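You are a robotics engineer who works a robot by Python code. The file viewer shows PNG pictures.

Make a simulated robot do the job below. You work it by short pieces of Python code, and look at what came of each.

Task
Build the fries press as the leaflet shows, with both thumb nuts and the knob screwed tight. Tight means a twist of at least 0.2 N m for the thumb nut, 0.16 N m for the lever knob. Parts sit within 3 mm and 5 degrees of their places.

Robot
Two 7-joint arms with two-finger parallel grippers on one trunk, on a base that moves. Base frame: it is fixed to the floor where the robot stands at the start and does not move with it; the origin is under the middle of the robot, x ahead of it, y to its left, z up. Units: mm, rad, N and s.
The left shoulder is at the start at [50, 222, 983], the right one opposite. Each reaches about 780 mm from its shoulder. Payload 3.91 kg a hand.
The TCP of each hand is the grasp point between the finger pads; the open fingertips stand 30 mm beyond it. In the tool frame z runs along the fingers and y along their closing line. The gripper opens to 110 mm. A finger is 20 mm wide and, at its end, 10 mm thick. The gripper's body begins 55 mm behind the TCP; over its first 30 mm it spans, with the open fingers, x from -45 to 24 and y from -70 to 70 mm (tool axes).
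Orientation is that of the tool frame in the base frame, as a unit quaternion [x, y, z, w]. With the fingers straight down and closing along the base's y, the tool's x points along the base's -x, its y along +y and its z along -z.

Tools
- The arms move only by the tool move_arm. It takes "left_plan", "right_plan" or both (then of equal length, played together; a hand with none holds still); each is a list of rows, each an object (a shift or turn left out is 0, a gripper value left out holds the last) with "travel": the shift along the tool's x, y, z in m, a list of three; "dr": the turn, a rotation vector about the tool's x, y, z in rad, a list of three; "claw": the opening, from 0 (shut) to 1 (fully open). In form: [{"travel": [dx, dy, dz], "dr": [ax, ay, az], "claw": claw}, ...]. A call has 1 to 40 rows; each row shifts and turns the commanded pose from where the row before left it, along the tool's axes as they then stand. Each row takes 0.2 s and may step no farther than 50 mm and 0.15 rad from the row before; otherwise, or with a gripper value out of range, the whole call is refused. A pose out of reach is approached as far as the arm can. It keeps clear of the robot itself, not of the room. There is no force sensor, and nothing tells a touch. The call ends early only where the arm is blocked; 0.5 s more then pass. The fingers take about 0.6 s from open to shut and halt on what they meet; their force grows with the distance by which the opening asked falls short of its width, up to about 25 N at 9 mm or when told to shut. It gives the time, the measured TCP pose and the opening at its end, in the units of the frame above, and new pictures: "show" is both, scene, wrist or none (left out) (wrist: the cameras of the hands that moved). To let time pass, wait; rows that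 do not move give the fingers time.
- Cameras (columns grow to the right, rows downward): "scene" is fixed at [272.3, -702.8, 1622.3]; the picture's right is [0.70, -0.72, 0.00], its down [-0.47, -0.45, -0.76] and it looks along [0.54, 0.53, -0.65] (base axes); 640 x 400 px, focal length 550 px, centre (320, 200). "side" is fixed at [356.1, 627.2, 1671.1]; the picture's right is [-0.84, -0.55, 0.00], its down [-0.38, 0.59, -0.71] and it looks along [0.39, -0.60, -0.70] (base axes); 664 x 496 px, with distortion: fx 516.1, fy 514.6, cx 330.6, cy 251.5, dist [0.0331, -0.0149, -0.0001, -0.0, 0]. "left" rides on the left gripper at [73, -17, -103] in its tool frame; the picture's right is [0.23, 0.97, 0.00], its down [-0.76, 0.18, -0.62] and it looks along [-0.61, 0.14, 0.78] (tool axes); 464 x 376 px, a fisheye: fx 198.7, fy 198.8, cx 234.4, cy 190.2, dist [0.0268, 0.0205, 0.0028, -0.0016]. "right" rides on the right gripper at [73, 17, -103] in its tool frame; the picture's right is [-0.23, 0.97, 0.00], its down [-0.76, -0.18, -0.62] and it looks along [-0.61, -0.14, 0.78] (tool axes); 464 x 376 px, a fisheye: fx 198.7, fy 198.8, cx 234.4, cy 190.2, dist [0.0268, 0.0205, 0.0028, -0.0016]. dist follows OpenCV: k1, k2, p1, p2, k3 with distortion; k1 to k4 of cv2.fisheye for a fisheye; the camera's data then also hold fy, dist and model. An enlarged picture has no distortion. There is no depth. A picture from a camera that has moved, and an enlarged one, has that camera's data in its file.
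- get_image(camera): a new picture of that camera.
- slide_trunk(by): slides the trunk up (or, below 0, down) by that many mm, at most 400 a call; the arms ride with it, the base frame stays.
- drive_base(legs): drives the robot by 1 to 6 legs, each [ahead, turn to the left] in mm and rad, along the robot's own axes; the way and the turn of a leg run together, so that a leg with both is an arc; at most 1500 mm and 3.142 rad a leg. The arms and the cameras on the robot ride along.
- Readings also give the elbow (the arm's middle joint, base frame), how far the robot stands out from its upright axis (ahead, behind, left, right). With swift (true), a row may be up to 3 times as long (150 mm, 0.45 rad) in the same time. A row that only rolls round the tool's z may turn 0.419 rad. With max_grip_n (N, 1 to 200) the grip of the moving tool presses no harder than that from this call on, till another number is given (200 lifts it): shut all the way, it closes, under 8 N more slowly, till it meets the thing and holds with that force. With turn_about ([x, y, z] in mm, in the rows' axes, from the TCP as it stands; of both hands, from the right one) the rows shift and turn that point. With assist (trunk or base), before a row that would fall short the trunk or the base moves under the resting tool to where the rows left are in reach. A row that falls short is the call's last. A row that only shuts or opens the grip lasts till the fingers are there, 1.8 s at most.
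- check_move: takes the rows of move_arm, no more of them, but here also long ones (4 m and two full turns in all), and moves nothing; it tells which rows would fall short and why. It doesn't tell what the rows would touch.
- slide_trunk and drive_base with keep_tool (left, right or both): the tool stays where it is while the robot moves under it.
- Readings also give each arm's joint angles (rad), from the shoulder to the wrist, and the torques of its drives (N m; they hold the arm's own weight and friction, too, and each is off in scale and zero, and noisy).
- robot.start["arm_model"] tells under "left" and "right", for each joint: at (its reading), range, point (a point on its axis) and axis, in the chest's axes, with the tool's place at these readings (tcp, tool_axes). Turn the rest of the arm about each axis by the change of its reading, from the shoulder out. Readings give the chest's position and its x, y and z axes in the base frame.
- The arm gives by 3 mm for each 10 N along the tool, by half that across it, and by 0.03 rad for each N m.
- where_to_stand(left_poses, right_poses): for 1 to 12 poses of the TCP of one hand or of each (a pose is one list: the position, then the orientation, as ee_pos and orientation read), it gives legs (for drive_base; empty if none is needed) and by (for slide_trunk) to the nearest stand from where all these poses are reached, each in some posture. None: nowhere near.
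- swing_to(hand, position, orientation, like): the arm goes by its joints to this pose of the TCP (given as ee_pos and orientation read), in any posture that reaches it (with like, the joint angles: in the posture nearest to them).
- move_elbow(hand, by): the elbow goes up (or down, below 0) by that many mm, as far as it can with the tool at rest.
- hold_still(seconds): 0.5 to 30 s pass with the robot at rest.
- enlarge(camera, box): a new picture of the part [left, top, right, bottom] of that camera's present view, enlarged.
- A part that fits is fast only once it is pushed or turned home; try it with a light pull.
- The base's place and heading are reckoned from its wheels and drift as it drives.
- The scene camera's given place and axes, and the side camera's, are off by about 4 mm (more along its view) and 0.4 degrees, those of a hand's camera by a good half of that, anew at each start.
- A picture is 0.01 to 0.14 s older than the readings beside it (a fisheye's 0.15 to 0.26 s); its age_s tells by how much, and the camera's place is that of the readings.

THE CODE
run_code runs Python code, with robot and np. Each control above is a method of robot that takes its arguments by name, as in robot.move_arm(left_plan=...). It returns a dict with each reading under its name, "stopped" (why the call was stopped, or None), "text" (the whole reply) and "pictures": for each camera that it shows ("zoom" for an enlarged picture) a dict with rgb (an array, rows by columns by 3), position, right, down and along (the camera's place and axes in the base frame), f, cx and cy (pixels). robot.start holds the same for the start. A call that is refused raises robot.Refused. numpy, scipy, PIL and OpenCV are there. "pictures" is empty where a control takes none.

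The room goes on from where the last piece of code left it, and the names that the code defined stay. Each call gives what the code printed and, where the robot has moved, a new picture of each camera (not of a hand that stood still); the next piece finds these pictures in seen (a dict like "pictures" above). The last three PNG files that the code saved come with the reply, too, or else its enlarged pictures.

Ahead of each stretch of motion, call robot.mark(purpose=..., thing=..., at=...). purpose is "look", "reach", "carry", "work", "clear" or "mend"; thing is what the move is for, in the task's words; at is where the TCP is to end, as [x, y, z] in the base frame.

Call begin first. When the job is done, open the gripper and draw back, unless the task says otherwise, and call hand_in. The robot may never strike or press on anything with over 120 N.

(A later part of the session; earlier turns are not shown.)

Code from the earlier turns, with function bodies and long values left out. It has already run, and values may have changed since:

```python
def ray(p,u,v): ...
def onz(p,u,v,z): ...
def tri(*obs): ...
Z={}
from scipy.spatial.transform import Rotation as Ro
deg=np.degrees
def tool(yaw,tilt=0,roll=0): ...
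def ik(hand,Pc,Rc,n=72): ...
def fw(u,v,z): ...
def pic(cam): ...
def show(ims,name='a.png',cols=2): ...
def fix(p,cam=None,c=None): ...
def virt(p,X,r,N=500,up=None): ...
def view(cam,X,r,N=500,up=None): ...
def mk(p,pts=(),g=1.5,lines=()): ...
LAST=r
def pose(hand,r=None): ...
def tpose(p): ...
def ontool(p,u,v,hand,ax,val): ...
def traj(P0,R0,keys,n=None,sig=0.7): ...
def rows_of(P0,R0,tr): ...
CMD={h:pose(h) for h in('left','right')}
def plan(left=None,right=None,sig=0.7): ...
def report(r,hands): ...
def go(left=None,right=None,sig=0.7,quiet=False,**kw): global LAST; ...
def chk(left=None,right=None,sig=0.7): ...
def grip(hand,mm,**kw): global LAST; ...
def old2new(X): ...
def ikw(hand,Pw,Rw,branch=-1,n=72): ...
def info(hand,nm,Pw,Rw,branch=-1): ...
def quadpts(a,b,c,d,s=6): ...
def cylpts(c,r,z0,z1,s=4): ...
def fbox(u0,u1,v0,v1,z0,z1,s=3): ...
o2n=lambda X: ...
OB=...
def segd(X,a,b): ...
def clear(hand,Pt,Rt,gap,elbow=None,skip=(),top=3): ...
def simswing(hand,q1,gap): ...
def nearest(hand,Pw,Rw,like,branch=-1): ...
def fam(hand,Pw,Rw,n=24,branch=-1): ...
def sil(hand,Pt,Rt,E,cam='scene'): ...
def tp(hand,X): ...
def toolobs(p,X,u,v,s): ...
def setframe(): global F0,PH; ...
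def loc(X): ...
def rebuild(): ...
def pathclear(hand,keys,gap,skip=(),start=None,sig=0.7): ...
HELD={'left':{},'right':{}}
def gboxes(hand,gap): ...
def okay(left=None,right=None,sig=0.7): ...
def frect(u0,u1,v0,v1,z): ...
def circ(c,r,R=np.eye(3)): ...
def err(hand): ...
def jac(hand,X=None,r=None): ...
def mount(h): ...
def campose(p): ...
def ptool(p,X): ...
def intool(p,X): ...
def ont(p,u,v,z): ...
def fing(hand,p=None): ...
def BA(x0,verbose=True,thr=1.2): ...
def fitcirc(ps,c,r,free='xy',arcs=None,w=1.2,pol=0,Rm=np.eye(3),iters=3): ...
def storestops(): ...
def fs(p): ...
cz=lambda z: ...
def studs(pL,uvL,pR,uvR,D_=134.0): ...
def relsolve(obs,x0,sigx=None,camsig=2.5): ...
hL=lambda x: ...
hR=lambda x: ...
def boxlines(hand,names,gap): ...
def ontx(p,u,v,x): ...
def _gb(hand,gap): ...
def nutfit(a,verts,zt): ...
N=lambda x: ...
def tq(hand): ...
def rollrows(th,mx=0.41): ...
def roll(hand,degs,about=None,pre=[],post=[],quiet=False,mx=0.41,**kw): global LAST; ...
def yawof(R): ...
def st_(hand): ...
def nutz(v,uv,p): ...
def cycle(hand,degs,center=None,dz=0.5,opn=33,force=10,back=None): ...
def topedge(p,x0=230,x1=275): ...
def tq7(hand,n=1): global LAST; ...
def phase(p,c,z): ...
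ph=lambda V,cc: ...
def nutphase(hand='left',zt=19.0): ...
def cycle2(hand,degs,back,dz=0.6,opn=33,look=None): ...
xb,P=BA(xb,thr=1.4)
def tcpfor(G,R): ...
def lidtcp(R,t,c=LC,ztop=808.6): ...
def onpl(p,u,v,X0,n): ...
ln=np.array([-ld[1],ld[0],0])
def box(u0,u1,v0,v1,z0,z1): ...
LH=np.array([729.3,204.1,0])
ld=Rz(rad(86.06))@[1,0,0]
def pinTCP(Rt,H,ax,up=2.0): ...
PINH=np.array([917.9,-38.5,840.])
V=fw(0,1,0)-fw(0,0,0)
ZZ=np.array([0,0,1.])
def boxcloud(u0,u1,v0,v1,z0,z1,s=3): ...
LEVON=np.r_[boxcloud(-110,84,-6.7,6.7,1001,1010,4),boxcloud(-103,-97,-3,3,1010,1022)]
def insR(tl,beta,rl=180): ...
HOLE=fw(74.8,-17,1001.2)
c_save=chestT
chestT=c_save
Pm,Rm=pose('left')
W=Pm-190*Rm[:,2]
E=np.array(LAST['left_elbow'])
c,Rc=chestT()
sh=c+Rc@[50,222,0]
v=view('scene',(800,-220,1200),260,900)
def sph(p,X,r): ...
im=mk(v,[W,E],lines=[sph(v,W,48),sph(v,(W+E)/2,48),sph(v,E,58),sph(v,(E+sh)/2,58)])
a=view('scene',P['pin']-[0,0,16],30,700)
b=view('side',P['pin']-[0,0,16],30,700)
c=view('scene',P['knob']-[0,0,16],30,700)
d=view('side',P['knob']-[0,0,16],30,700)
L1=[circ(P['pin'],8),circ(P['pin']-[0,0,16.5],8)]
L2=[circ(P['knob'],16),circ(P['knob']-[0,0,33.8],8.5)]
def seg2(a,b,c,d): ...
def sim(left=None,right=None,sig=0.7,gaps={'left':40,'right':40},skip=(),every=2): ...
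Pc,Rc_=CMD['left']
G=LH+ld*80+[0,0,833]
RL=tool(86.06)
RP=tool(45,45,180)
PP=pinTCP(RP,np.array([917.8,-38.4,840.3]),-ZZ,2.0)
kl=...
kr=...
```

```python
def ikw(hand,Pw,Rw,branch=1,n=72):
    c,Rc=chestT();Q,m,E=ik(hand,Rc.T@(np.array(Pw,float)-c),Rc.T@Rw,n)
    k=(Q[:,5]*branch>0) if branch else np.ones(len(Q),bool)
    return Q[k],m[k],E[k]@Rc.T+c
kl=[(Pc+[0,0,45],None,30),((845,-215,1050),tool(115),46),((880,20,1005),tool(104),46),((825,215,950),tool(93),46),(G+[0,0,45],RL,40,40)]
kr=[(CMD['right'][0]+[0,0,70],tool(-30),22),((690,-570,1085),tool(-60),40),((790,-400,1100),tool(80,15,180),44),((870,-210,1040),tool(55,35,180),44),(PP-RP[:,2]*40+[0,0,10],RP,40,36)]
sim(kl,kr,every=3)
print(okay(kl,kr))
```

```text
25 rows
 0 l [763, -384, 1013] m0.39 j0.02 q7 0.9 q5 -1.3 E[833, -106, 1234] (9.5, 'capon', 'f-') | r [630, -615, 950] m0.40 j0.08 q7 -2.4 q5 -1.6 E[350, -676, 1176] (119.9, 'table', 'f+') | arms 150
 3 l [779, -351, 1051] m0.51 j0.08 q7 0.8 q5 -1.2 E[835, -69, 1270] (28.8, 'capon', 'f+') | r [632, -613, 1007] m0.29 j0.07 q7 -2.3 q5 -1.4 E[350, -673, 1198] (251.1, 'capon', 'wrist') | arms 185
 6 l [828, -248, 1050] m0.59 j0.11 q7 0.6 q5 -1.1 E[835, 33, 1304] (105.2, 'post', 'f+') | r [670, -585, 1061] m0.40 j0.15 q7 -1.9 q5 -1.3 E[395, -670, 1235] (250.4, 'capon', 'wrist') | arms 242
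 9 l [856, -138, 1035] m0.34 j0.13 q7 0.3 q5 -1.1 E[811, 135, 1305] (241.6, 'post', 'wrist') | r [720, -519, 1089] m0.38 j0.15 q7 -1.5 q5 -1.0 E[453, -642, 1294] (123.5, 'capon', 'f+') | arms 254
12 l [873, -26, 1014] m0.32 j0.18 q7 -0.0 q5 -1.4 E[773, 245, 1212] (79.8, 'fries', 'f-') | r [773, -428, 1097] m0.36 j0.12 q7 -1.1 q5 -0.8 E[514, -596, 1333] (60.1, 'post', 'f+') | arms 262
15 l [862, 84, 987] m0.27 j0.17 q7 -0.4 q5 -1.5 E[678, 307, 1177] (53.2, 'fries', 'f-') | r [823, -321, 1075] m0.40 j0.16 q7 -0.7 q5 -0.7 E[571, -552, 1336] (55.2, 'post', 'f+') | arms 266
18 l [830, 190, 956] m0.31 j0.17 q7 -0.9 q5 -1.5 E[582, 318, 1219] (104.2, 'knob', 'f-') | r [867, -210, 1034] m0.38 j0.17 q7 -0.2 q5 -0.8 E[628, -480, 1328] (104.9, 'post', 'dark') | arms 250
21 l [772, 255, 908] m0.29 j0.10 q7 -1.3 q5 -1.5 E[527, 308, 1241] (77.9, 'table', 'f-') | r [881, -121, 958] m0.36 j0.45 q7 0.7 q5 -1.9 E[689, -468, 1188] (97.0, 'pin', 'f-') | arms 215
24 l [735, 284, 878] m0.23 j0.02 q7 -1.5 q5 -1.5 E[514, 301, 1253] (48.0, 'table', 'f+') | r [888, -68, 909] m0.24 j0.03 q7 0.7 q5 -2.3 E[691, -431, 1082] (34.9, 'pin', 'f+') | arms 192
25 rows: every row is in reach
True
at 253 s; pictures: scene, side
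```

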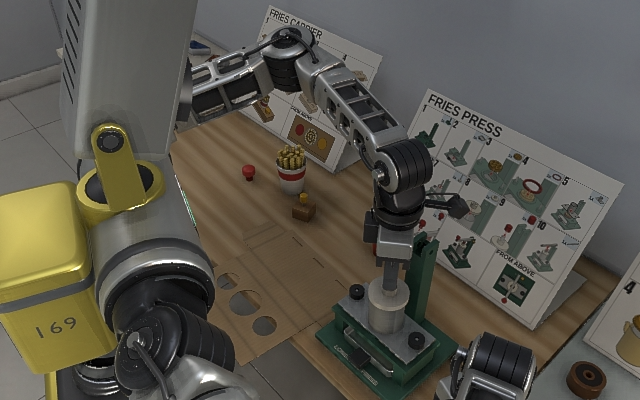

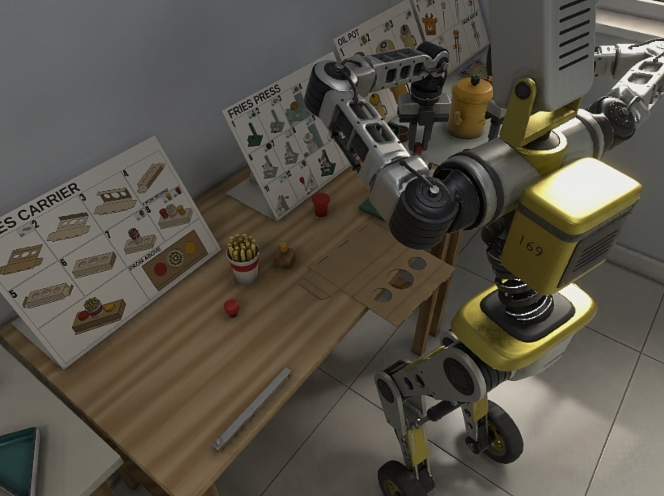

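```python
robot.mark(purpose='clear',thing='cap',at=[float(x) for x in Pc+[0,0,45]])
LAST=robot.move_arm(left_plan=[{'travel':[0,0,-0.0015],'claw':40/110},{'claw':40/110}]);CMD['left']=(Pc+[0,0,1.5],Rc_);st_('left')
robot.mark(purpose='reach',thing='lever and pin',at=[float(x) for x in G])
go(kl,kr)
a=view('left',G+[0,0,-20],110,700);b=view('right',P['pin']-[0,0,12],45,700);c=view('scene',fw(30,0,985),65,700)
levl=lambda z:[[LH+ld*s+ln*w+[0,0,z] for s,w in((0,6.6),(194,6.6),(194,-6.6),(0,-6.6),(0,6.6))]]
show([mk(a,lines=levl(817)),mk(b,lines=L1),mk(c),mk(view('side',G+[0,0,0],110,700),lines=levl(817)+fing('left'))],'a.png',2)
```

```text
t253.7 loc [  -0.9    1.4 1009.7] err [ 1.6 -0.7  0.6] yaw 125.0 lag -0.0 gap 39.8 q7 0.927 tq [14.2   1.34  4.86 -1.6   0.07 -0.11  0.05]
left at [736.2 282.9 876.7] err [ 1.4 -1.  -1.3] rot err [-0.01 -0.16  0.13] gap 39.8 
  q [1.676, 2.471, -1.92, 2.15, -1.798, 1.377, -1.524] elbow [451.1, 294.9, 1127.3] tq [-2.66, -1.95, 4.15, 1.56, 0.14, -0.14, 0.16]
right at [886.  -65.7 908.2] err [-1.8  2.7 -0.7] rot err [-0.01 -0.03 -0.1 ] gap 35.7 
  q [1.333, -0.168, -1.724, 1.48, -2.293, 0.784, 0.735] elbow [692.7, -428.4, 1084.9] tq [12.17, -0.87, 5.37, 1.33, -0.28, -0.21, 0.05]
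t 259.9 stopped None chest [445.2, -159.4, 1156.6]
at 260 s; pictures: scene, right, left, side, a.png
```

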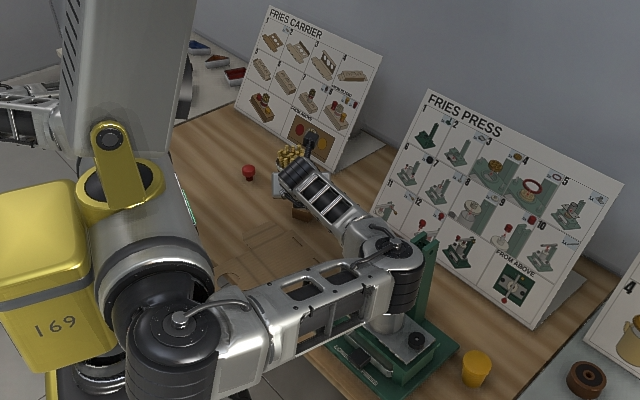

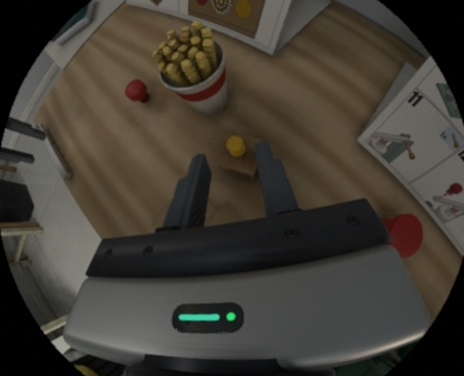

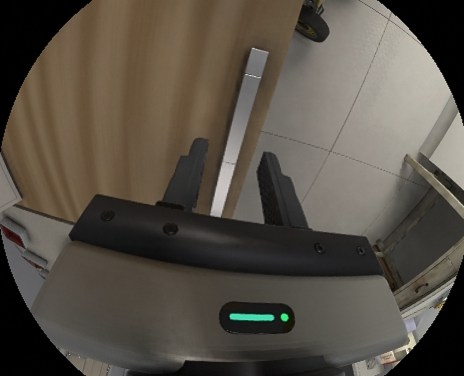

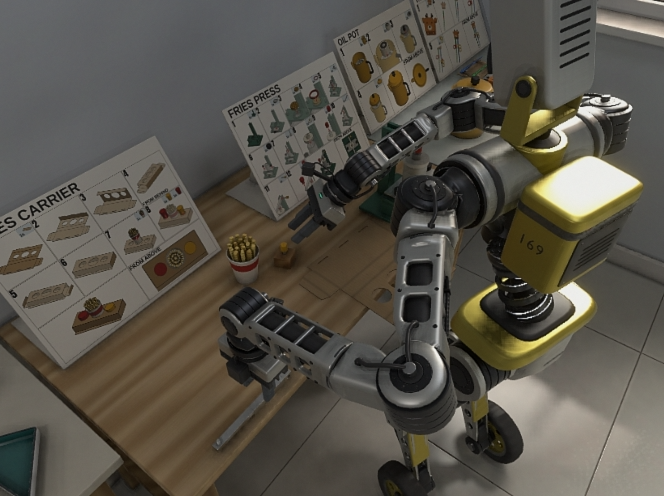

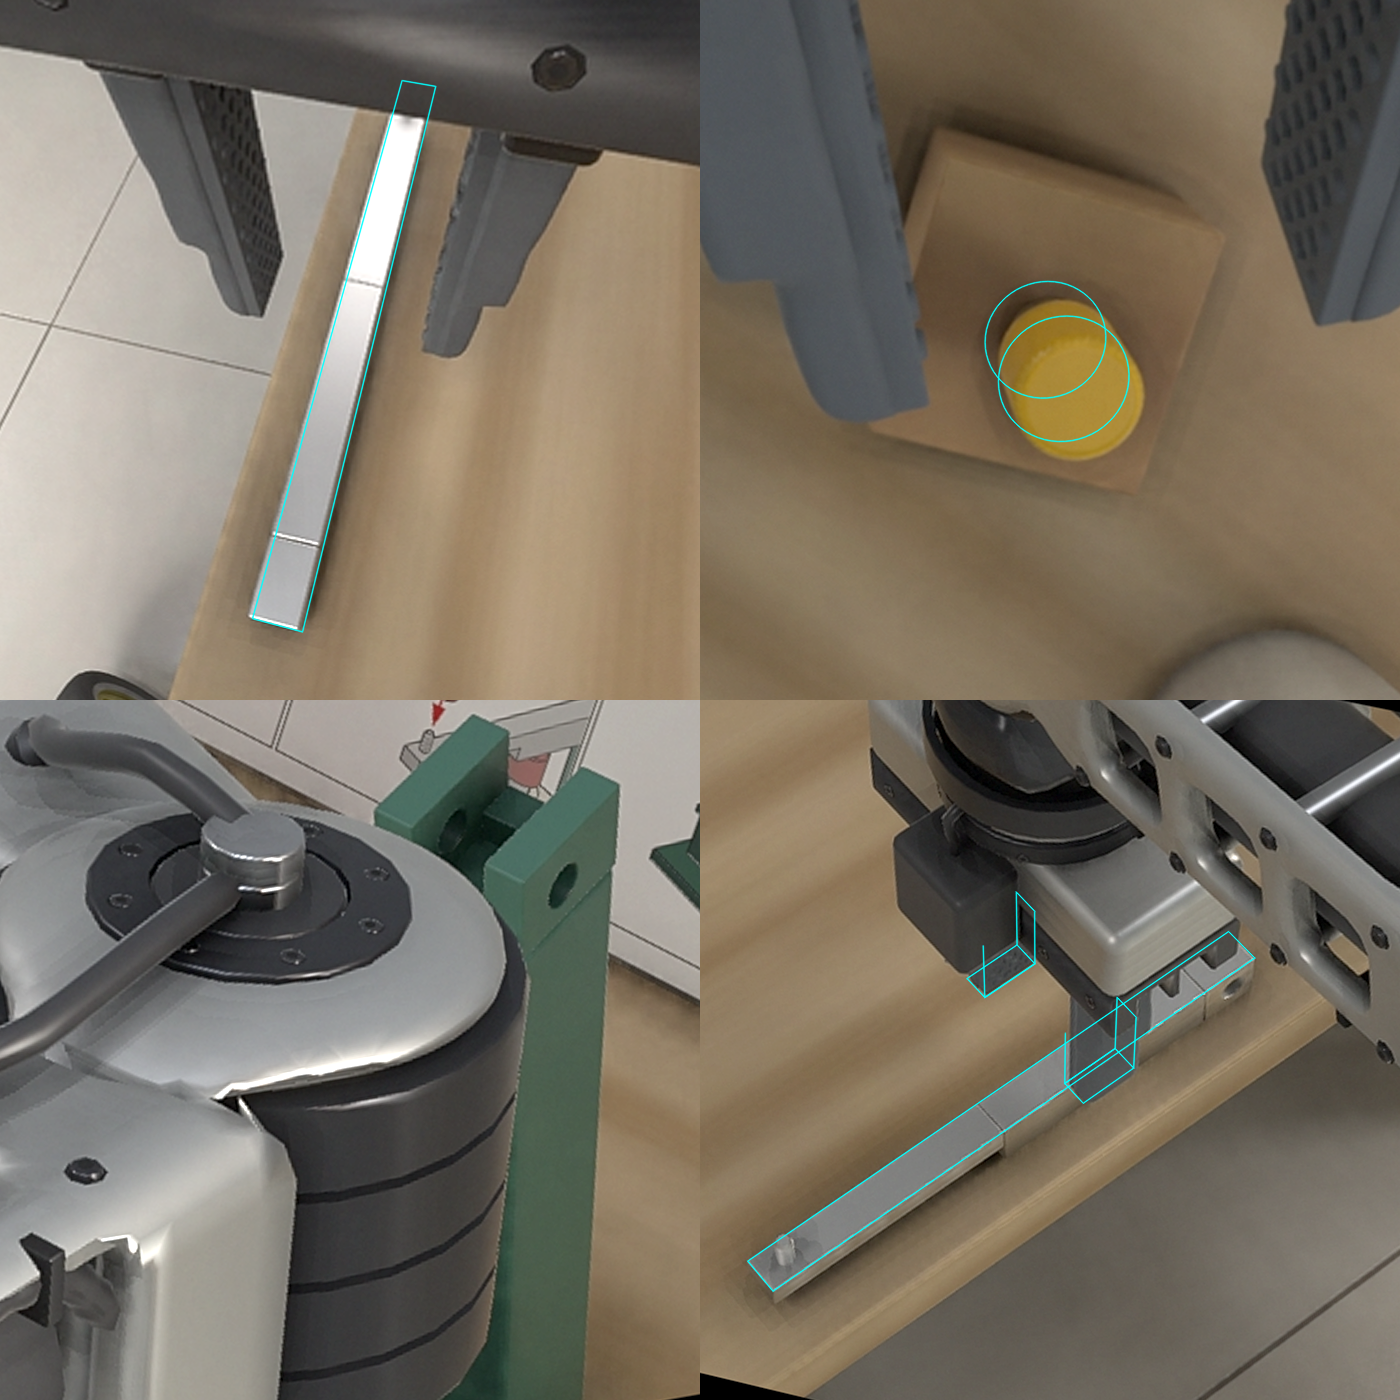

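```python
b=view('right',P['pin']-[0,0,0],55,900);d=view('side',P['pin']+[-12,-12,10],50,900);Z['pr1'],Z['pd1']=b,d
x,res=fitcirc([b],onz(b,470,500,856.0),8,'xy');print(x,res)
show([mk(b,lines=L1+fing('right',b)+[circ(x[:3],8)]),mk(d,lines=L1+fing('right'))],'a.png',2)
print(pose('right')[0],campose(b)[0],CMD['right'][0],intool(b,x[:3]))
```

```text
[920.70709036 -33.62775683 856.           8.        ] 0.33
[886.  -65.7 908.2] [887.22677452 -65.72255987 909.69941334] [887.8        -68.4        908.86854249] [-5.19422883  1.17371416 70.75505146]
at 260 s; pictures: a.png
```

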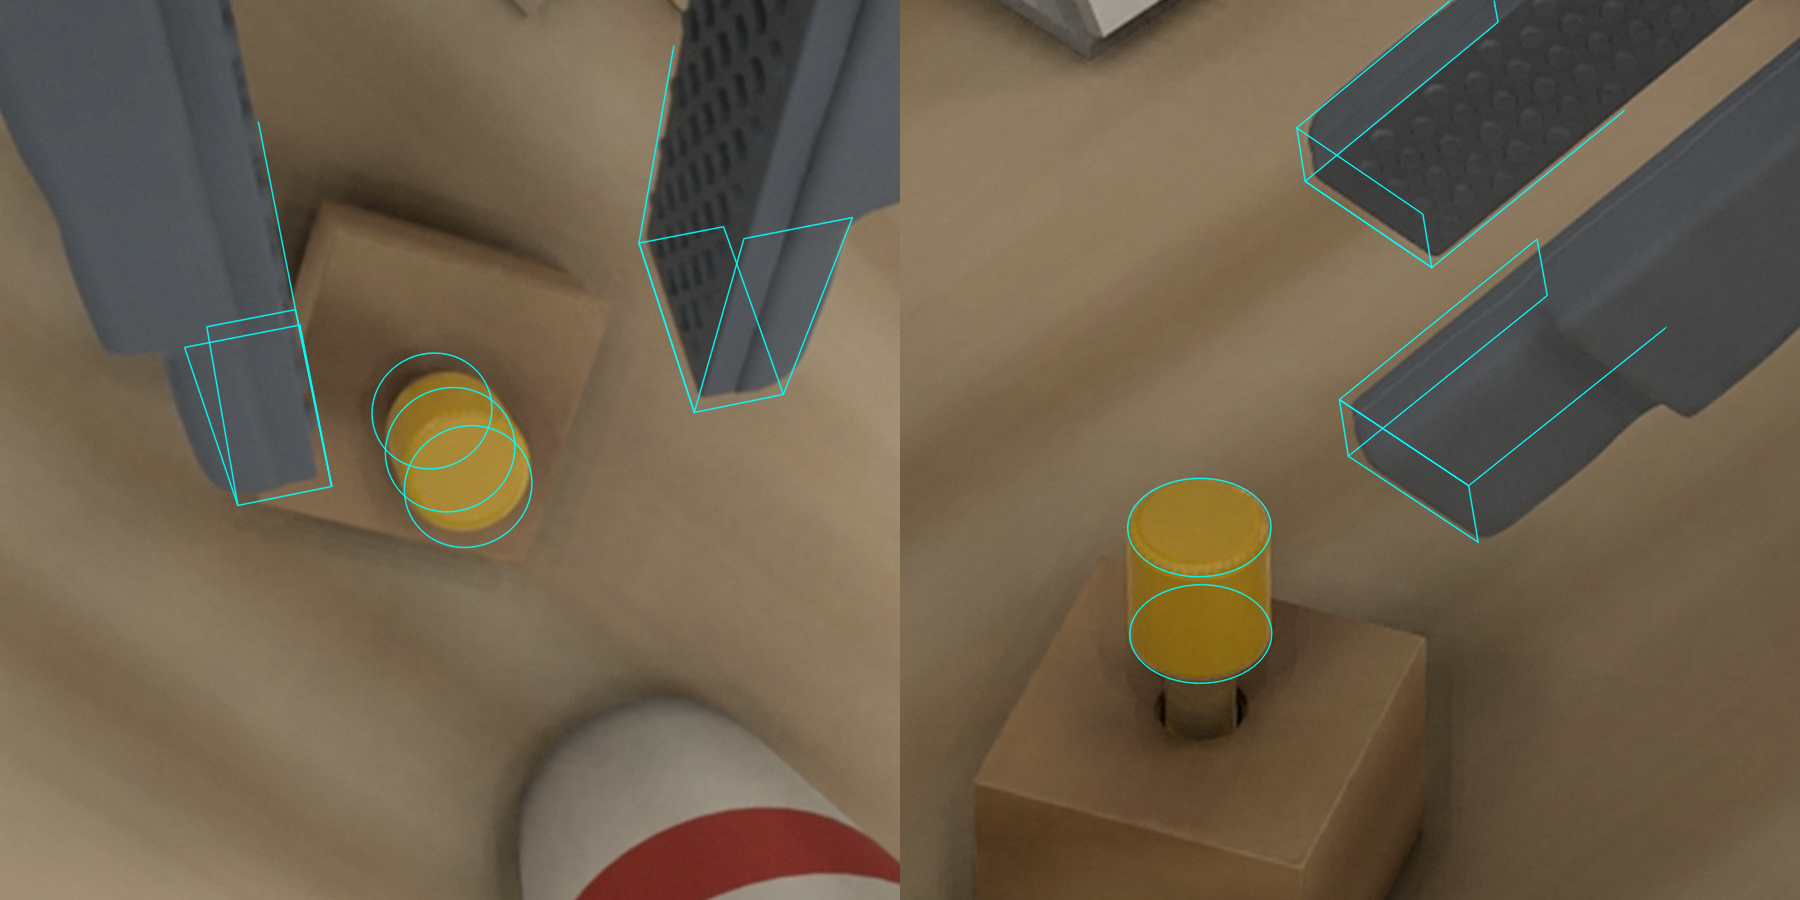

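```python
b,d=Z['pr1'],Z['pd1']
X=onz(b,466,467,856.0);print('wrist',X,intool(b,X),'model',intool(b,[917.9,-38.5,856.0]))
X2,r=tri((b,466,467),(d,300,528));print('tri',X2,r,intool(b,X2))
for uv in((317,478),(701,398),(645,237)): print(ont(b,*uv,30))
# fingertip corners seen by the side camera, against the reported pose
Pm,Rm=pose('right')
for uv,Xt in (((537,256),[-10,18.9,30]),((409,172),[10,18.9,30]),((451,409),[10,-18.9,30])):
    for sgn in (1,-1):
        Xw=Pm+Rm@(np.array(Xt)*[1,sgn,1]);o,dd=ray(d,*uv);e=(o+dd*((Xw-o)@dd))-Xw
        if np.linalg.norm(e)<8: print(Xt,sgn,'off world',e.round(1),'tool',(e@Rm).round(1))
print('tool axes',Rm.round(2))
```

```text
wrist [918.74236212 -35.36537029 856.        ] [-7.0452818   1.01039979 68.90400069] model [-9.03152447  2.62834843 66.91087259]
tri [917.35400168 -36.69215137 858.64020602] [0.9, 0.9] [-6.53546224  0.95769188 65.67973542]
[ 8.88969375 19.01429862 30.        ]
[  8.6807378  -18.96384112  30.        ]
[-10.51585117 -18.68146148  30.        ]
[-10, 18.9, 30] 1 off world [-0.4 -0.7  0.4] tool [-0.3  0.3 -0.8]
[10, 18.9, 30] 1 off world [-0.3 -0.5  0.2] tool [-0.3  0.1 -0.6]
[10, -18.9, 30] 1 off world [-1.1 -0.6 -0.3] tool [-1.  -0.4 -0.6]
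tool axes [[ 0.5   0.71  0.5 ]
 [ 0.5  -0.71  0.5 ]
 [ 0.71  0.   -0.71]]
at 260 s; pictures: none, as the robot has not moved
```

```python
OB['levon']=LEVON
for be in (-30,0,20,40,60,75,90,110):
    Rt=insR(45,be,180);print('beta',be,'rot from pick %.0f'%deg(Ro.from_matrix(RP.T@Rt).magnitude()))
    for out in (0,50,110):
        Pt=pinTCP(Rt,HOLE-V*out,V);Q,m,E=ikw('right',Pt,Rt,1)
        if len(Q): i=m.argmax();print('   ',out,Pt.round(),'m%.2f'%m[i],Q[i].round(2),E[i].round(),clear('right',Pt,Rt,16,E[i],top=3))
        else: print('   ',out,'none')
del OB['levon']
```

```text
beta -30 rot from pick 172
    0 [ 844. -439. 1013.] m0.38 [ 1.77  0.4  -2.13  1.   -0.29  1.63  1.84] [ 622. -584. 1203.] [(2.0, 'post', 'f-'), (12.3, 'levon', 'f+'), (51.3, 'capon', 'f+')]
    50 [ 840. -489. 1013.] m0.26 [ 1.79  0.39 -2.28  0.85 -0.2   1.75  1.71] [ 622. -582. 1205.] [(52.0, 'post', 'f-'), (62.3, 'levon', 'f+'), (78.2, 'lidon', 'f+')]
    110 [ 836. -549. 1013.] m0.05 [ 1.72  0.33 -2.43  0.53 -0.11  1.96  1.55] [ 634. -573. 1185.] [(112.0, 'post', 'f-'), (122.2, 'lidon', 'f+'), (122.3, 'levon', 'f+')]
beta 0 rot from pick 151
    0 [ 836. -439. 1015.] m0.77 [ 1.64  0.74 -1.7   1.47 -0.75  1.24  1.8 ] [ 548. -645. 1171.] [(2.2, 'post', 'f+'), (12.3, 'levon', 'f+'), (46.3, 'lidon', 'f+')]
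    50 [ 833. -489. 1015.] m0.68 [ 1.68  0.78 -1.77  1.35 -0.68  1.33  1.67] [ 537. -650. 1178.] [(52.0, 'post', 'f+'), (62.3, 'levon', 'f+'), (73.1, 'lidon', 'f+')]
    110 [ 829. -548. 1015.] m0.58 [ 1.78  0.77 -1.98  1.17 -0.53  1.43  1.46] [ 536. -649. 1196.] [(112.0, 'post', 'f+'), (117.5, 'lidon', 'f+'), (122.2, 'nutR', 'f+')]
beta 20 rot from pick 138
    0 [ 832. -438. 1014.] m0.81 [ 1.66  0.89 -1.75  1.71 -0.82  0.91  1.62] [ 506. -664. 1172.] [(2.0, 'post', 'f+'), (12.3, 'levon', 'f-'), (46.8, 'lidon', 'f+')]
    50 [ 828. -488. 1014.] m0.91 [ 1.51  0.95 -1.54  1.6  -0.87  1.09  1.55] [ 489. -670. 1146.] [(52.0, 'post', 'f+'), (62.3, 'levon', 'f-'), (70.0, 'lidon', 'f+')]
    110 [ 824. -548. 1014.] m0.81 [ 1.58  0.98 -1.64  1.43 -0.75  1.2   1.36] [ 480. -673. 1157.] [(112.0, 'post', 'f+'), (115.6, 'lidon', 'f+'), (120.8, 'nutR', 'f+')]
beta 40 rot from pick 125
    0 [ 827. -438. 1012.] m0.63 [ 1.64  1.02 -1.8   1.89 -0.84  0.59  1.35] [ 469. -675. 1164.] [(2.0, 'post', 'f-'), (12.3, 'levon', 'f-'), (47.0, 'lidon', 'f+')]
    50 [ 824. -488. 1012.] m0.73 [ 1.58  1.09 -1.72  1.78 -0.75  0.73  1.19] [ 449. -679. 1155.] [(52.0, 'post', 'f-'), (62.3, 'levon', 'f-'), (68.8, 'lidon', 'f+')]
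    110 [ 820. -548. 1012.] m0.90 [ 1.53  1.13 -1.65  1.61 -0.67  0.9   1.04] [ 437. -680. 1149.] [(112.0, 'post', 'f-'), (115.1, 'lidon', 'f+'), (119.0, 'nutR', 'f+')]
beta 60 rot from pick 114
    0 [ 824. -438. 1008.] m0.53 [ 1.69  1.08 -2.    1.99 -0.28  0.27  0.49] [ 450. -679. 1168.] [(2.0, 'post', 'f-'), (12.3, 'levon', 'f-'), (45.7, 'lidon', 'F+')]
    50 [ 821. -488. 1008.] m0.64 [ 1.47  1.18 -1.72  1.88 -0.48  0.47  0.62] [ 422. -681. 1140.] [(52.0, 'post', 'f-'), (62.3, 'levon', 'f-'), (69.7, 'lidon', 'f+')]
    110 [ 816. -548. 1008.] m0.80 [ 1.39  1.22 -1.62  1.71 -0.42  0.68  0.52] [ 408. -681. 1135.] [(112.0, 'post', 'f-'), (115.9, 'lidon', 'f+'), (118.1, 'nutR', 'f+')]
beta 75 rot from pick 106
    0 [ 823. -438. 1005.] m0.52 [ 1.59  1.1  -2.01  2.    0.59  0.28 -0.64] [ 445. -680. 1151.] [(2.0, 'post', 'f-'), (12.4, 'levon', 'f-'), (37.4, 'lidon', 'body')]
    50 [ 819. -488. 1005.] m0.63 [ 1.52  1.18 -1.91  1.89  0.23  0.42 -0.29] [ 420. -682. 1144.] [(52.0, 'post', 'f-'), (62.3, 'levon', 'f-'), (71.7, 'lidon', 'f+')]
    110 [ 815. -547. 1005.] m0.79 [ 1.25  1.24 -1.57  1.72 -0.08  0.62 -0.03] [ 399. -680. 1121.] [(112.0, 'post', 'f-'), (117.4, 'lidon', 'f+'), (118.9, 'nutR', 'f+')]
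beta 90 rot from pick 100
    0 [ 822. -438. 1001.] m0.56 [ 1.45  1.08 -1.98  1.95  0.92  0.48 -1.22] [ 448. -678. 1130.] [(2.0, 'post', 'f-'), (12.4, 'levon', 'f-'), (35.6, 'lidon', 'body')]
    50 [ 819. -488. 1001.] m0.67 [ 1.38  1.16 -1.87  1.84  0.6   0.56 -0.9 ] [ 424. -680. 1125.] [(52.0, 'post', 'f+'), (62.3, 'levon', 'f-'), (63.2, 'nutR', 'body')]
    110 [ 815. -547. 1001.] m0.84 [ 1.12  1.21 -1.52  1.68  0.25  0.7  -0.56] [ 401. -678. 1104.] [(106.3, 'yelcup', 'body'), (110.2, 'nutR', 'body'), (112.0, 'post', 'f+')]
beta 110 rot from pick 94
    0 [ 823. -438.  996.] m0.70 [ 1.16  1.02 -1.75  1.81  0.84  0.74 -1.49] [ 455. -669. 1084.] [(2.0, 'post', 'f+'), (12.3, 'levon', 'f-'), (24.7, 'lidon', 'dark')]
    50 [ 820. -488.  996.] m0.81 [ 1.07  1.08 -1.62  1.7   0.64  0.82 -1.26] [ 433. -671. 1081.] [(52.0, 'post', 'f+'), (54.3, 'nutR', 'body'), (60.5, 'plate', 'body')]
    110 [ 815. -547.  996.] m0.98 [ 1.01  1.12 -1.5   1.54  0.49  0.95 -1.06] [ 421. -671. 1078.] [(81.4, 'yelcup', 'body'), (104.9, 'nutR', 'dark'), (109.1, 'plate', 'body')]
at 260 s; pictures: none, as the robot has not moved
```

```python
a=view('left',G+[0,0,-16],110,900)
GR=CMD['right'][0]+RP@np.array([-6.95,1.0,46.5]);GL=G+[-1.0,0.3,1.0]
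kl=[(GL,RL,24)];kr=[(GR,RP,24)]
if okay(kl,kr):
    robot.mark(purpose='reach',thing='lever and pin',at=[float(x) for x in GL])
    go(kl,kr)
    a=view('left',G+[0,0,-16],110,800);b=view('right',P['pin']-[0,0,5],40,800);c=view('side',G+[0,0,-16],45,800);d=view('side',P['pin']+[0,0,-6],35,800)
    Z['ll'],Z['pr2'],Z['pd2']=a,b,d
    show([mk(a,lines=levl(817)+fing('left',a)),mk(b,lines=L1+fing('right',b)),mk(c,lines=levl(817)+fing('left')),mk(d,lines=L1+fing('right'))],'a.png',2)
```

```text
5 rows: every row is in reach
left at [736.2 283.6 834.4] err [ 2.4 -0.6  0.4] rot err [-0.01 -0.16  0.13] gap 39.8 
  q [1.503, 2.356, -2.049, 2.089, -1.806, 1.091, -1.459] elbow [481.4, 309.0, 1161.3] tq [-2.88, 0.17, 3.47, 1.03, 0.03, -0.21, 0.06]
right at [907.8 -47.7 870.3] err [-0.5  1.6 -0.8] rot err [ 0.05  0.1  -0.04] gap 35.7 
  q [1.26, -0.271, -1.772, 1.258, -2.276, 0.682, 0.649] elbow [692.4, -398.0, 1065.4] tq [10.76, -2.15, 4.45, 1.09, -0.22, -0.38, 0.05]
t 261.4 stopped None chest [444.6, -158.5, 1156.6]
at 261 s; pictures: scene, right, left, side, a.png
```

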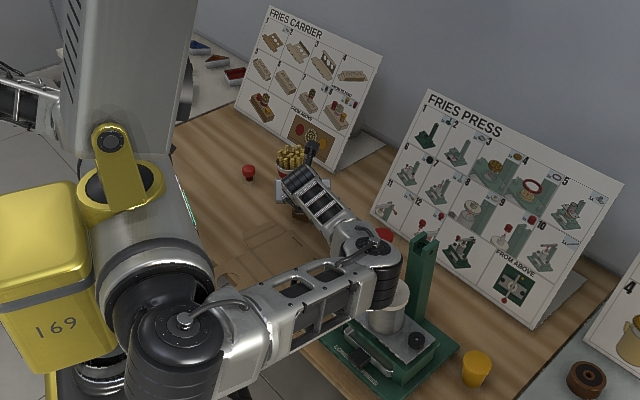

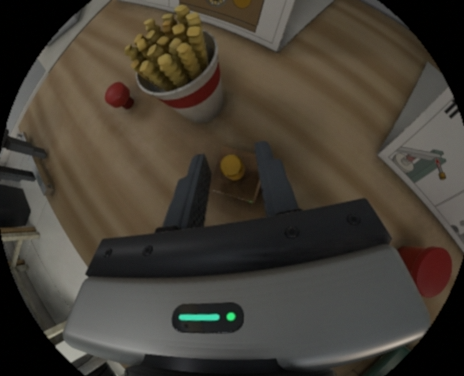

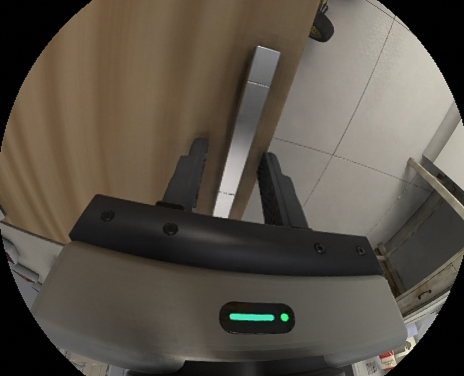

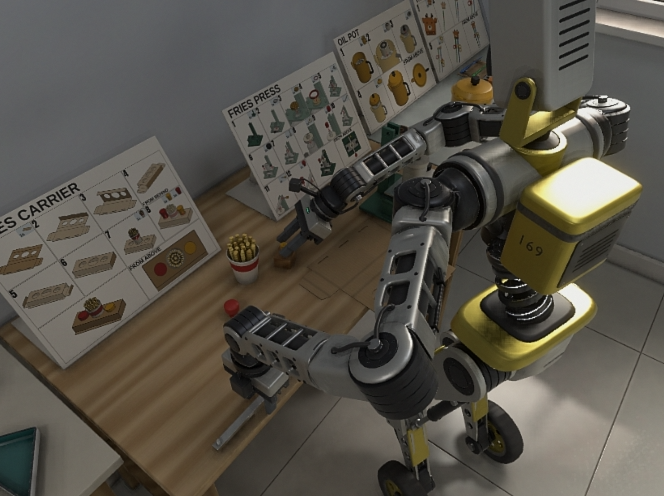

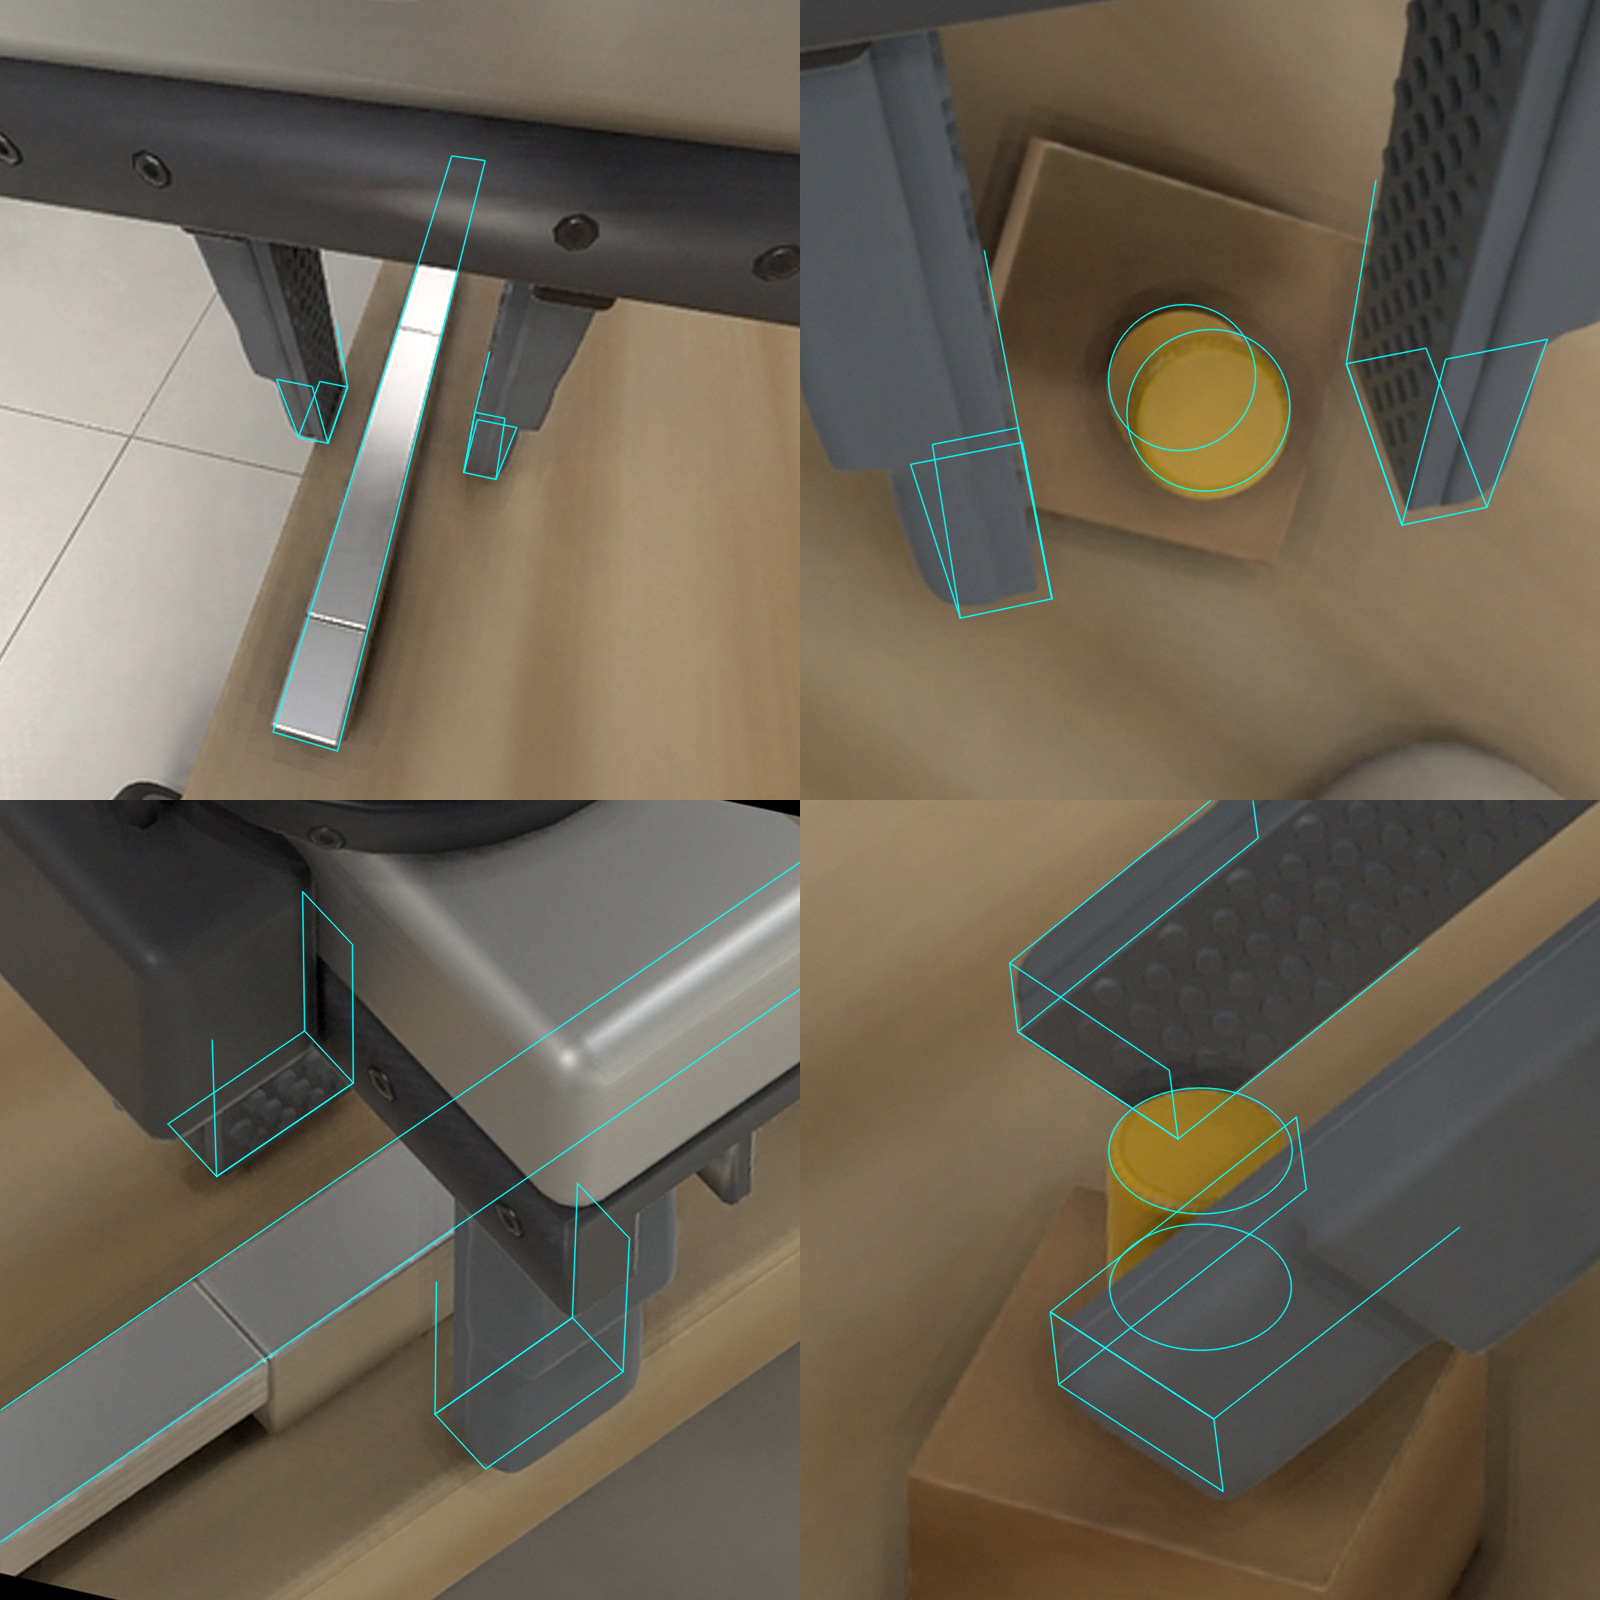

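```python
a,b,d=Z['ll'],Z['pr2'],Z['pd2']
X2,r=tri((b,411,418),(d,400,351));print('pin top in tool',intool(b,X2),r,'by z',intool(b,onz(b,411,418,856.3)),campose(b)[0],pose('right')[0])
for uv in((274,724),(337,742),(309,613),(367,629),(400,327),(440,335)): print(uv,intool(a,onz(a,*uv,817)))
print(campose(a)[0])
```

```text
pin top in tool [-0.57469268 -0.57664625 19.25378796] [0.4, 0.4] by z [-0.61743568 -0.56534314 19.99116621] [909.10104868 -47.89507704 870.86802317] [907.8 -47.7 870.3]
(274, 724) [77.34956849  7.85968265 17.35398858]
(337, 742) [77.30486522 -5.10301436 17.37827841]
(309, 613) [56.33058464  7.71899625 17.35248049]
(367, 629) [56.51163153 -5.4583912  17.37719171]
(400, 327) [-26.57617304   6.92358825  17.34698274]
(440, 335) [-26.31475899  -5.41155252  17.37012226]
[735.62987787 282.45475219 834.36216797]
at 261 s; pictures: none, as the robot has not moved
```

```python
LAST=robot.move_arm(left_plan=[{'claw':0}],right_plan=[{'claw':0}]);st_('left');st_('right')
a=view('left',G+[0,0,-16],110,800);b=view('right',P['pin']-[0,0,5],40,800);c=view('side',G+[0,0,-16],110,800);d=view('side',P['pin']+[0,0,-6],35,800)
Z['ll2'],Z['pr3'],Z['pd3']=a,b,d
show([mk(a,lines=levl(817)),mk(b,lines=L1),mk(c,lines=levl(817)),mk(d,lines=L1)],'a.png',2)
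```

```text
t261.9 loc [-76.8 666.5 834.4] err [ 2.2 -0.1  0.4] yaw 86.2 lag 0.1 gap 13.2 q7 -1.459 tq [-2.49  0.86  3.89  1.2   0.08 -0.16  0.1 ]
t261.9 loc [117.5 348.7 869.4] err [-1.1  2.5 -1.7] yaw -135.1 lag -0.0 gap 14.7 q7 0.654 tq [11.66 -1.95  4.86  1.37 -0.14 -0.32  0.01]
at 262 s; pictures: scene, right, left, side, a.png
```

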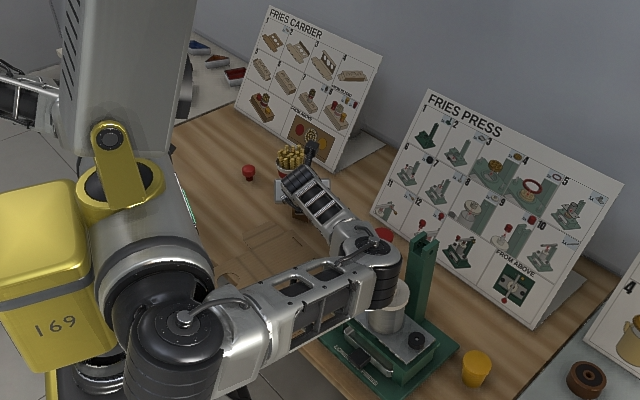

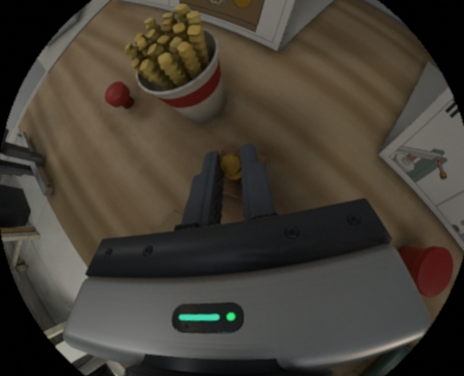

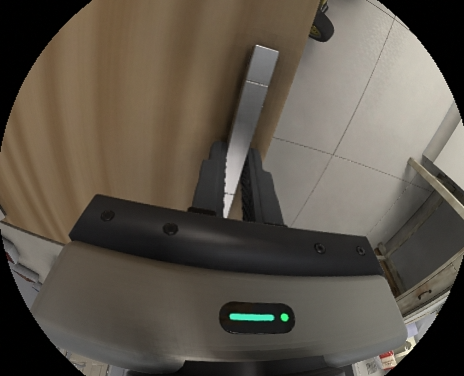

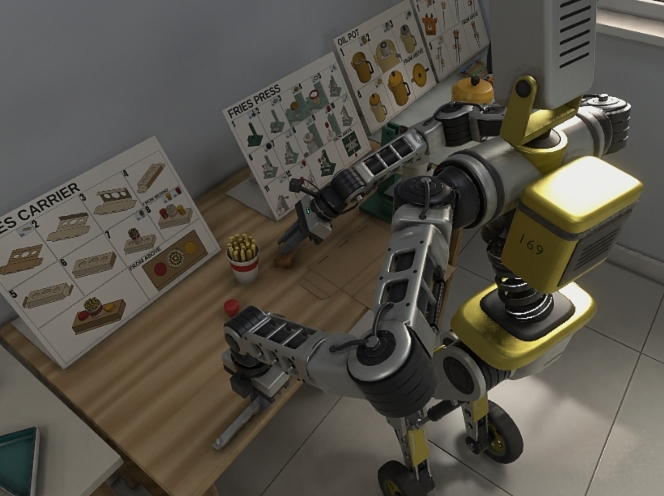

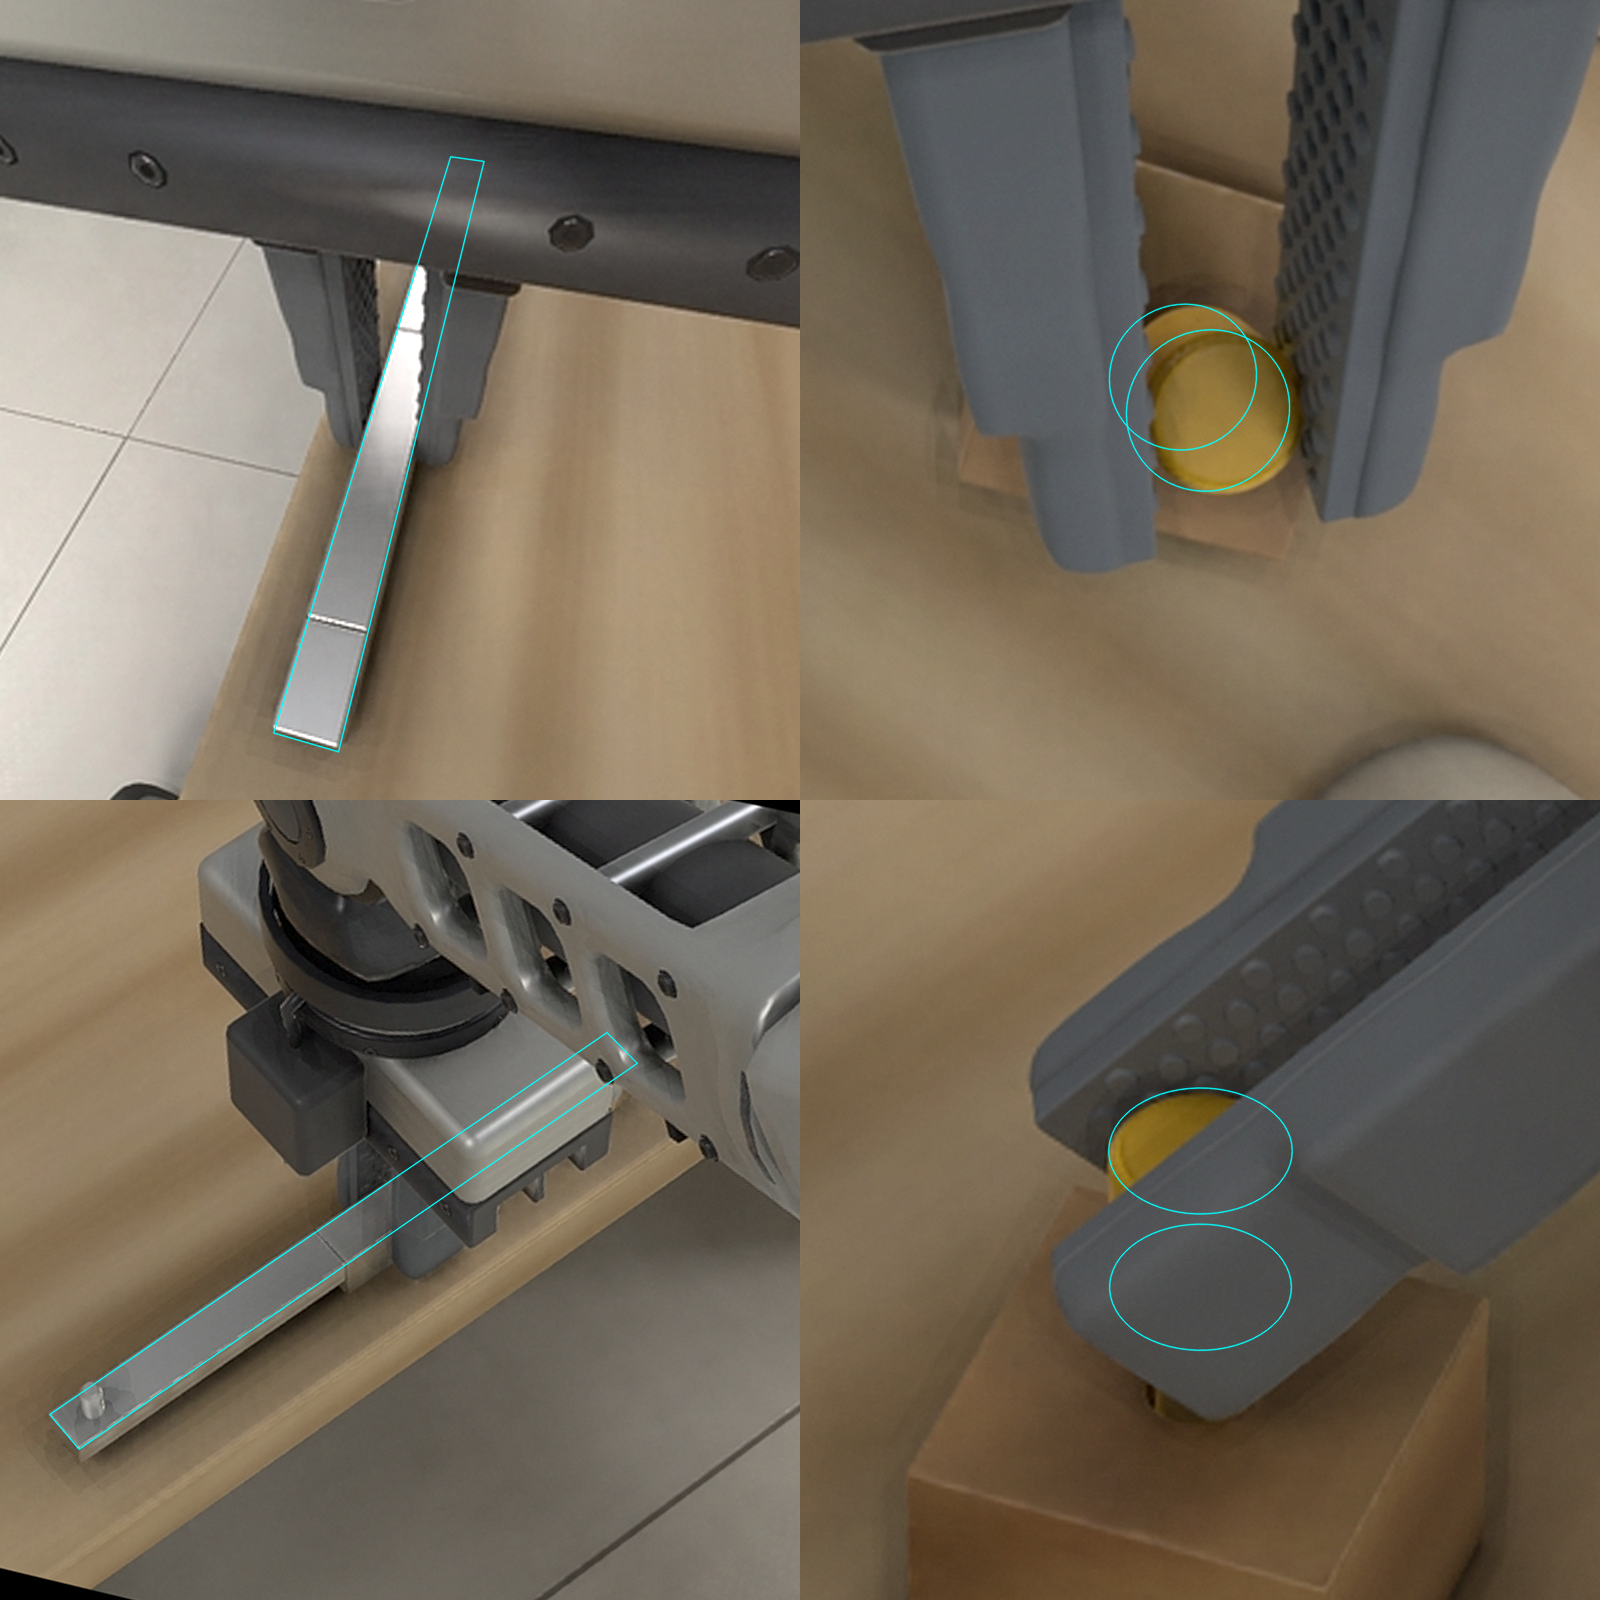

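```python
robot.mark(purpose='carry',thing='lever and pin',at=[float(x) for x in fw(6,0,1027)])
go([(GL+[0,0,48],RL,14)],[(GR+[0,0,48],RP,14)])
a=view('left',G+[0,0,32],110,800);b=view('right',P['pin']+[0,0,30],40,800);c=view('side',G+[0,0,30],120,800);d=view('side',P['pin']+[0,0,15],45,800)
Z['ll3'],Z['pr4'],Z['pd4'],Z['ld3']=a,b,d,c
PA=np.array([917.9,-38.5,0])
show([mk(a,lines=levl(817+48)),mk(b),mk(c,lines=levl(817+48)),mk(d,lines=[circ(PA+[0,0,840.3+48],8),circ(PA+[0,0,799.5+48],4)])],'a.png',2)
```

```text
left at [734.4 281.1 883. ] err [ 0.6 -3.1  1. ] rot err [ 0.08 -0.08  0.13] gap 13.2 
  q [1.417, 2.426, -1.829, 2.166, -1.677, 1.208, -1.492] elbow [462.8, 302.4, 1175.8] tq [-3.28, 1.52, 4.29, 0.91, 0.08, -0.18, 0.01]
right at [906.4 -48.  920.1] err [-1.9  1.3  1. ] rot err [-0.01 -0.03 -0.1 ] gap 14.6 
  q [1.363, -0.25, -1.688, 1.353, -2.196, 0.78, 0.646] elbow [693.6, -406.2, 1089.8] tq [12.06, -0.97, 5.21, 1.1, -0.17, -0.33, 0.0]
t 263.4 stopped None chest [445.3, -157.8, 1149.4]
at 263 s; pictures: scene, right, left, side, a.png
```

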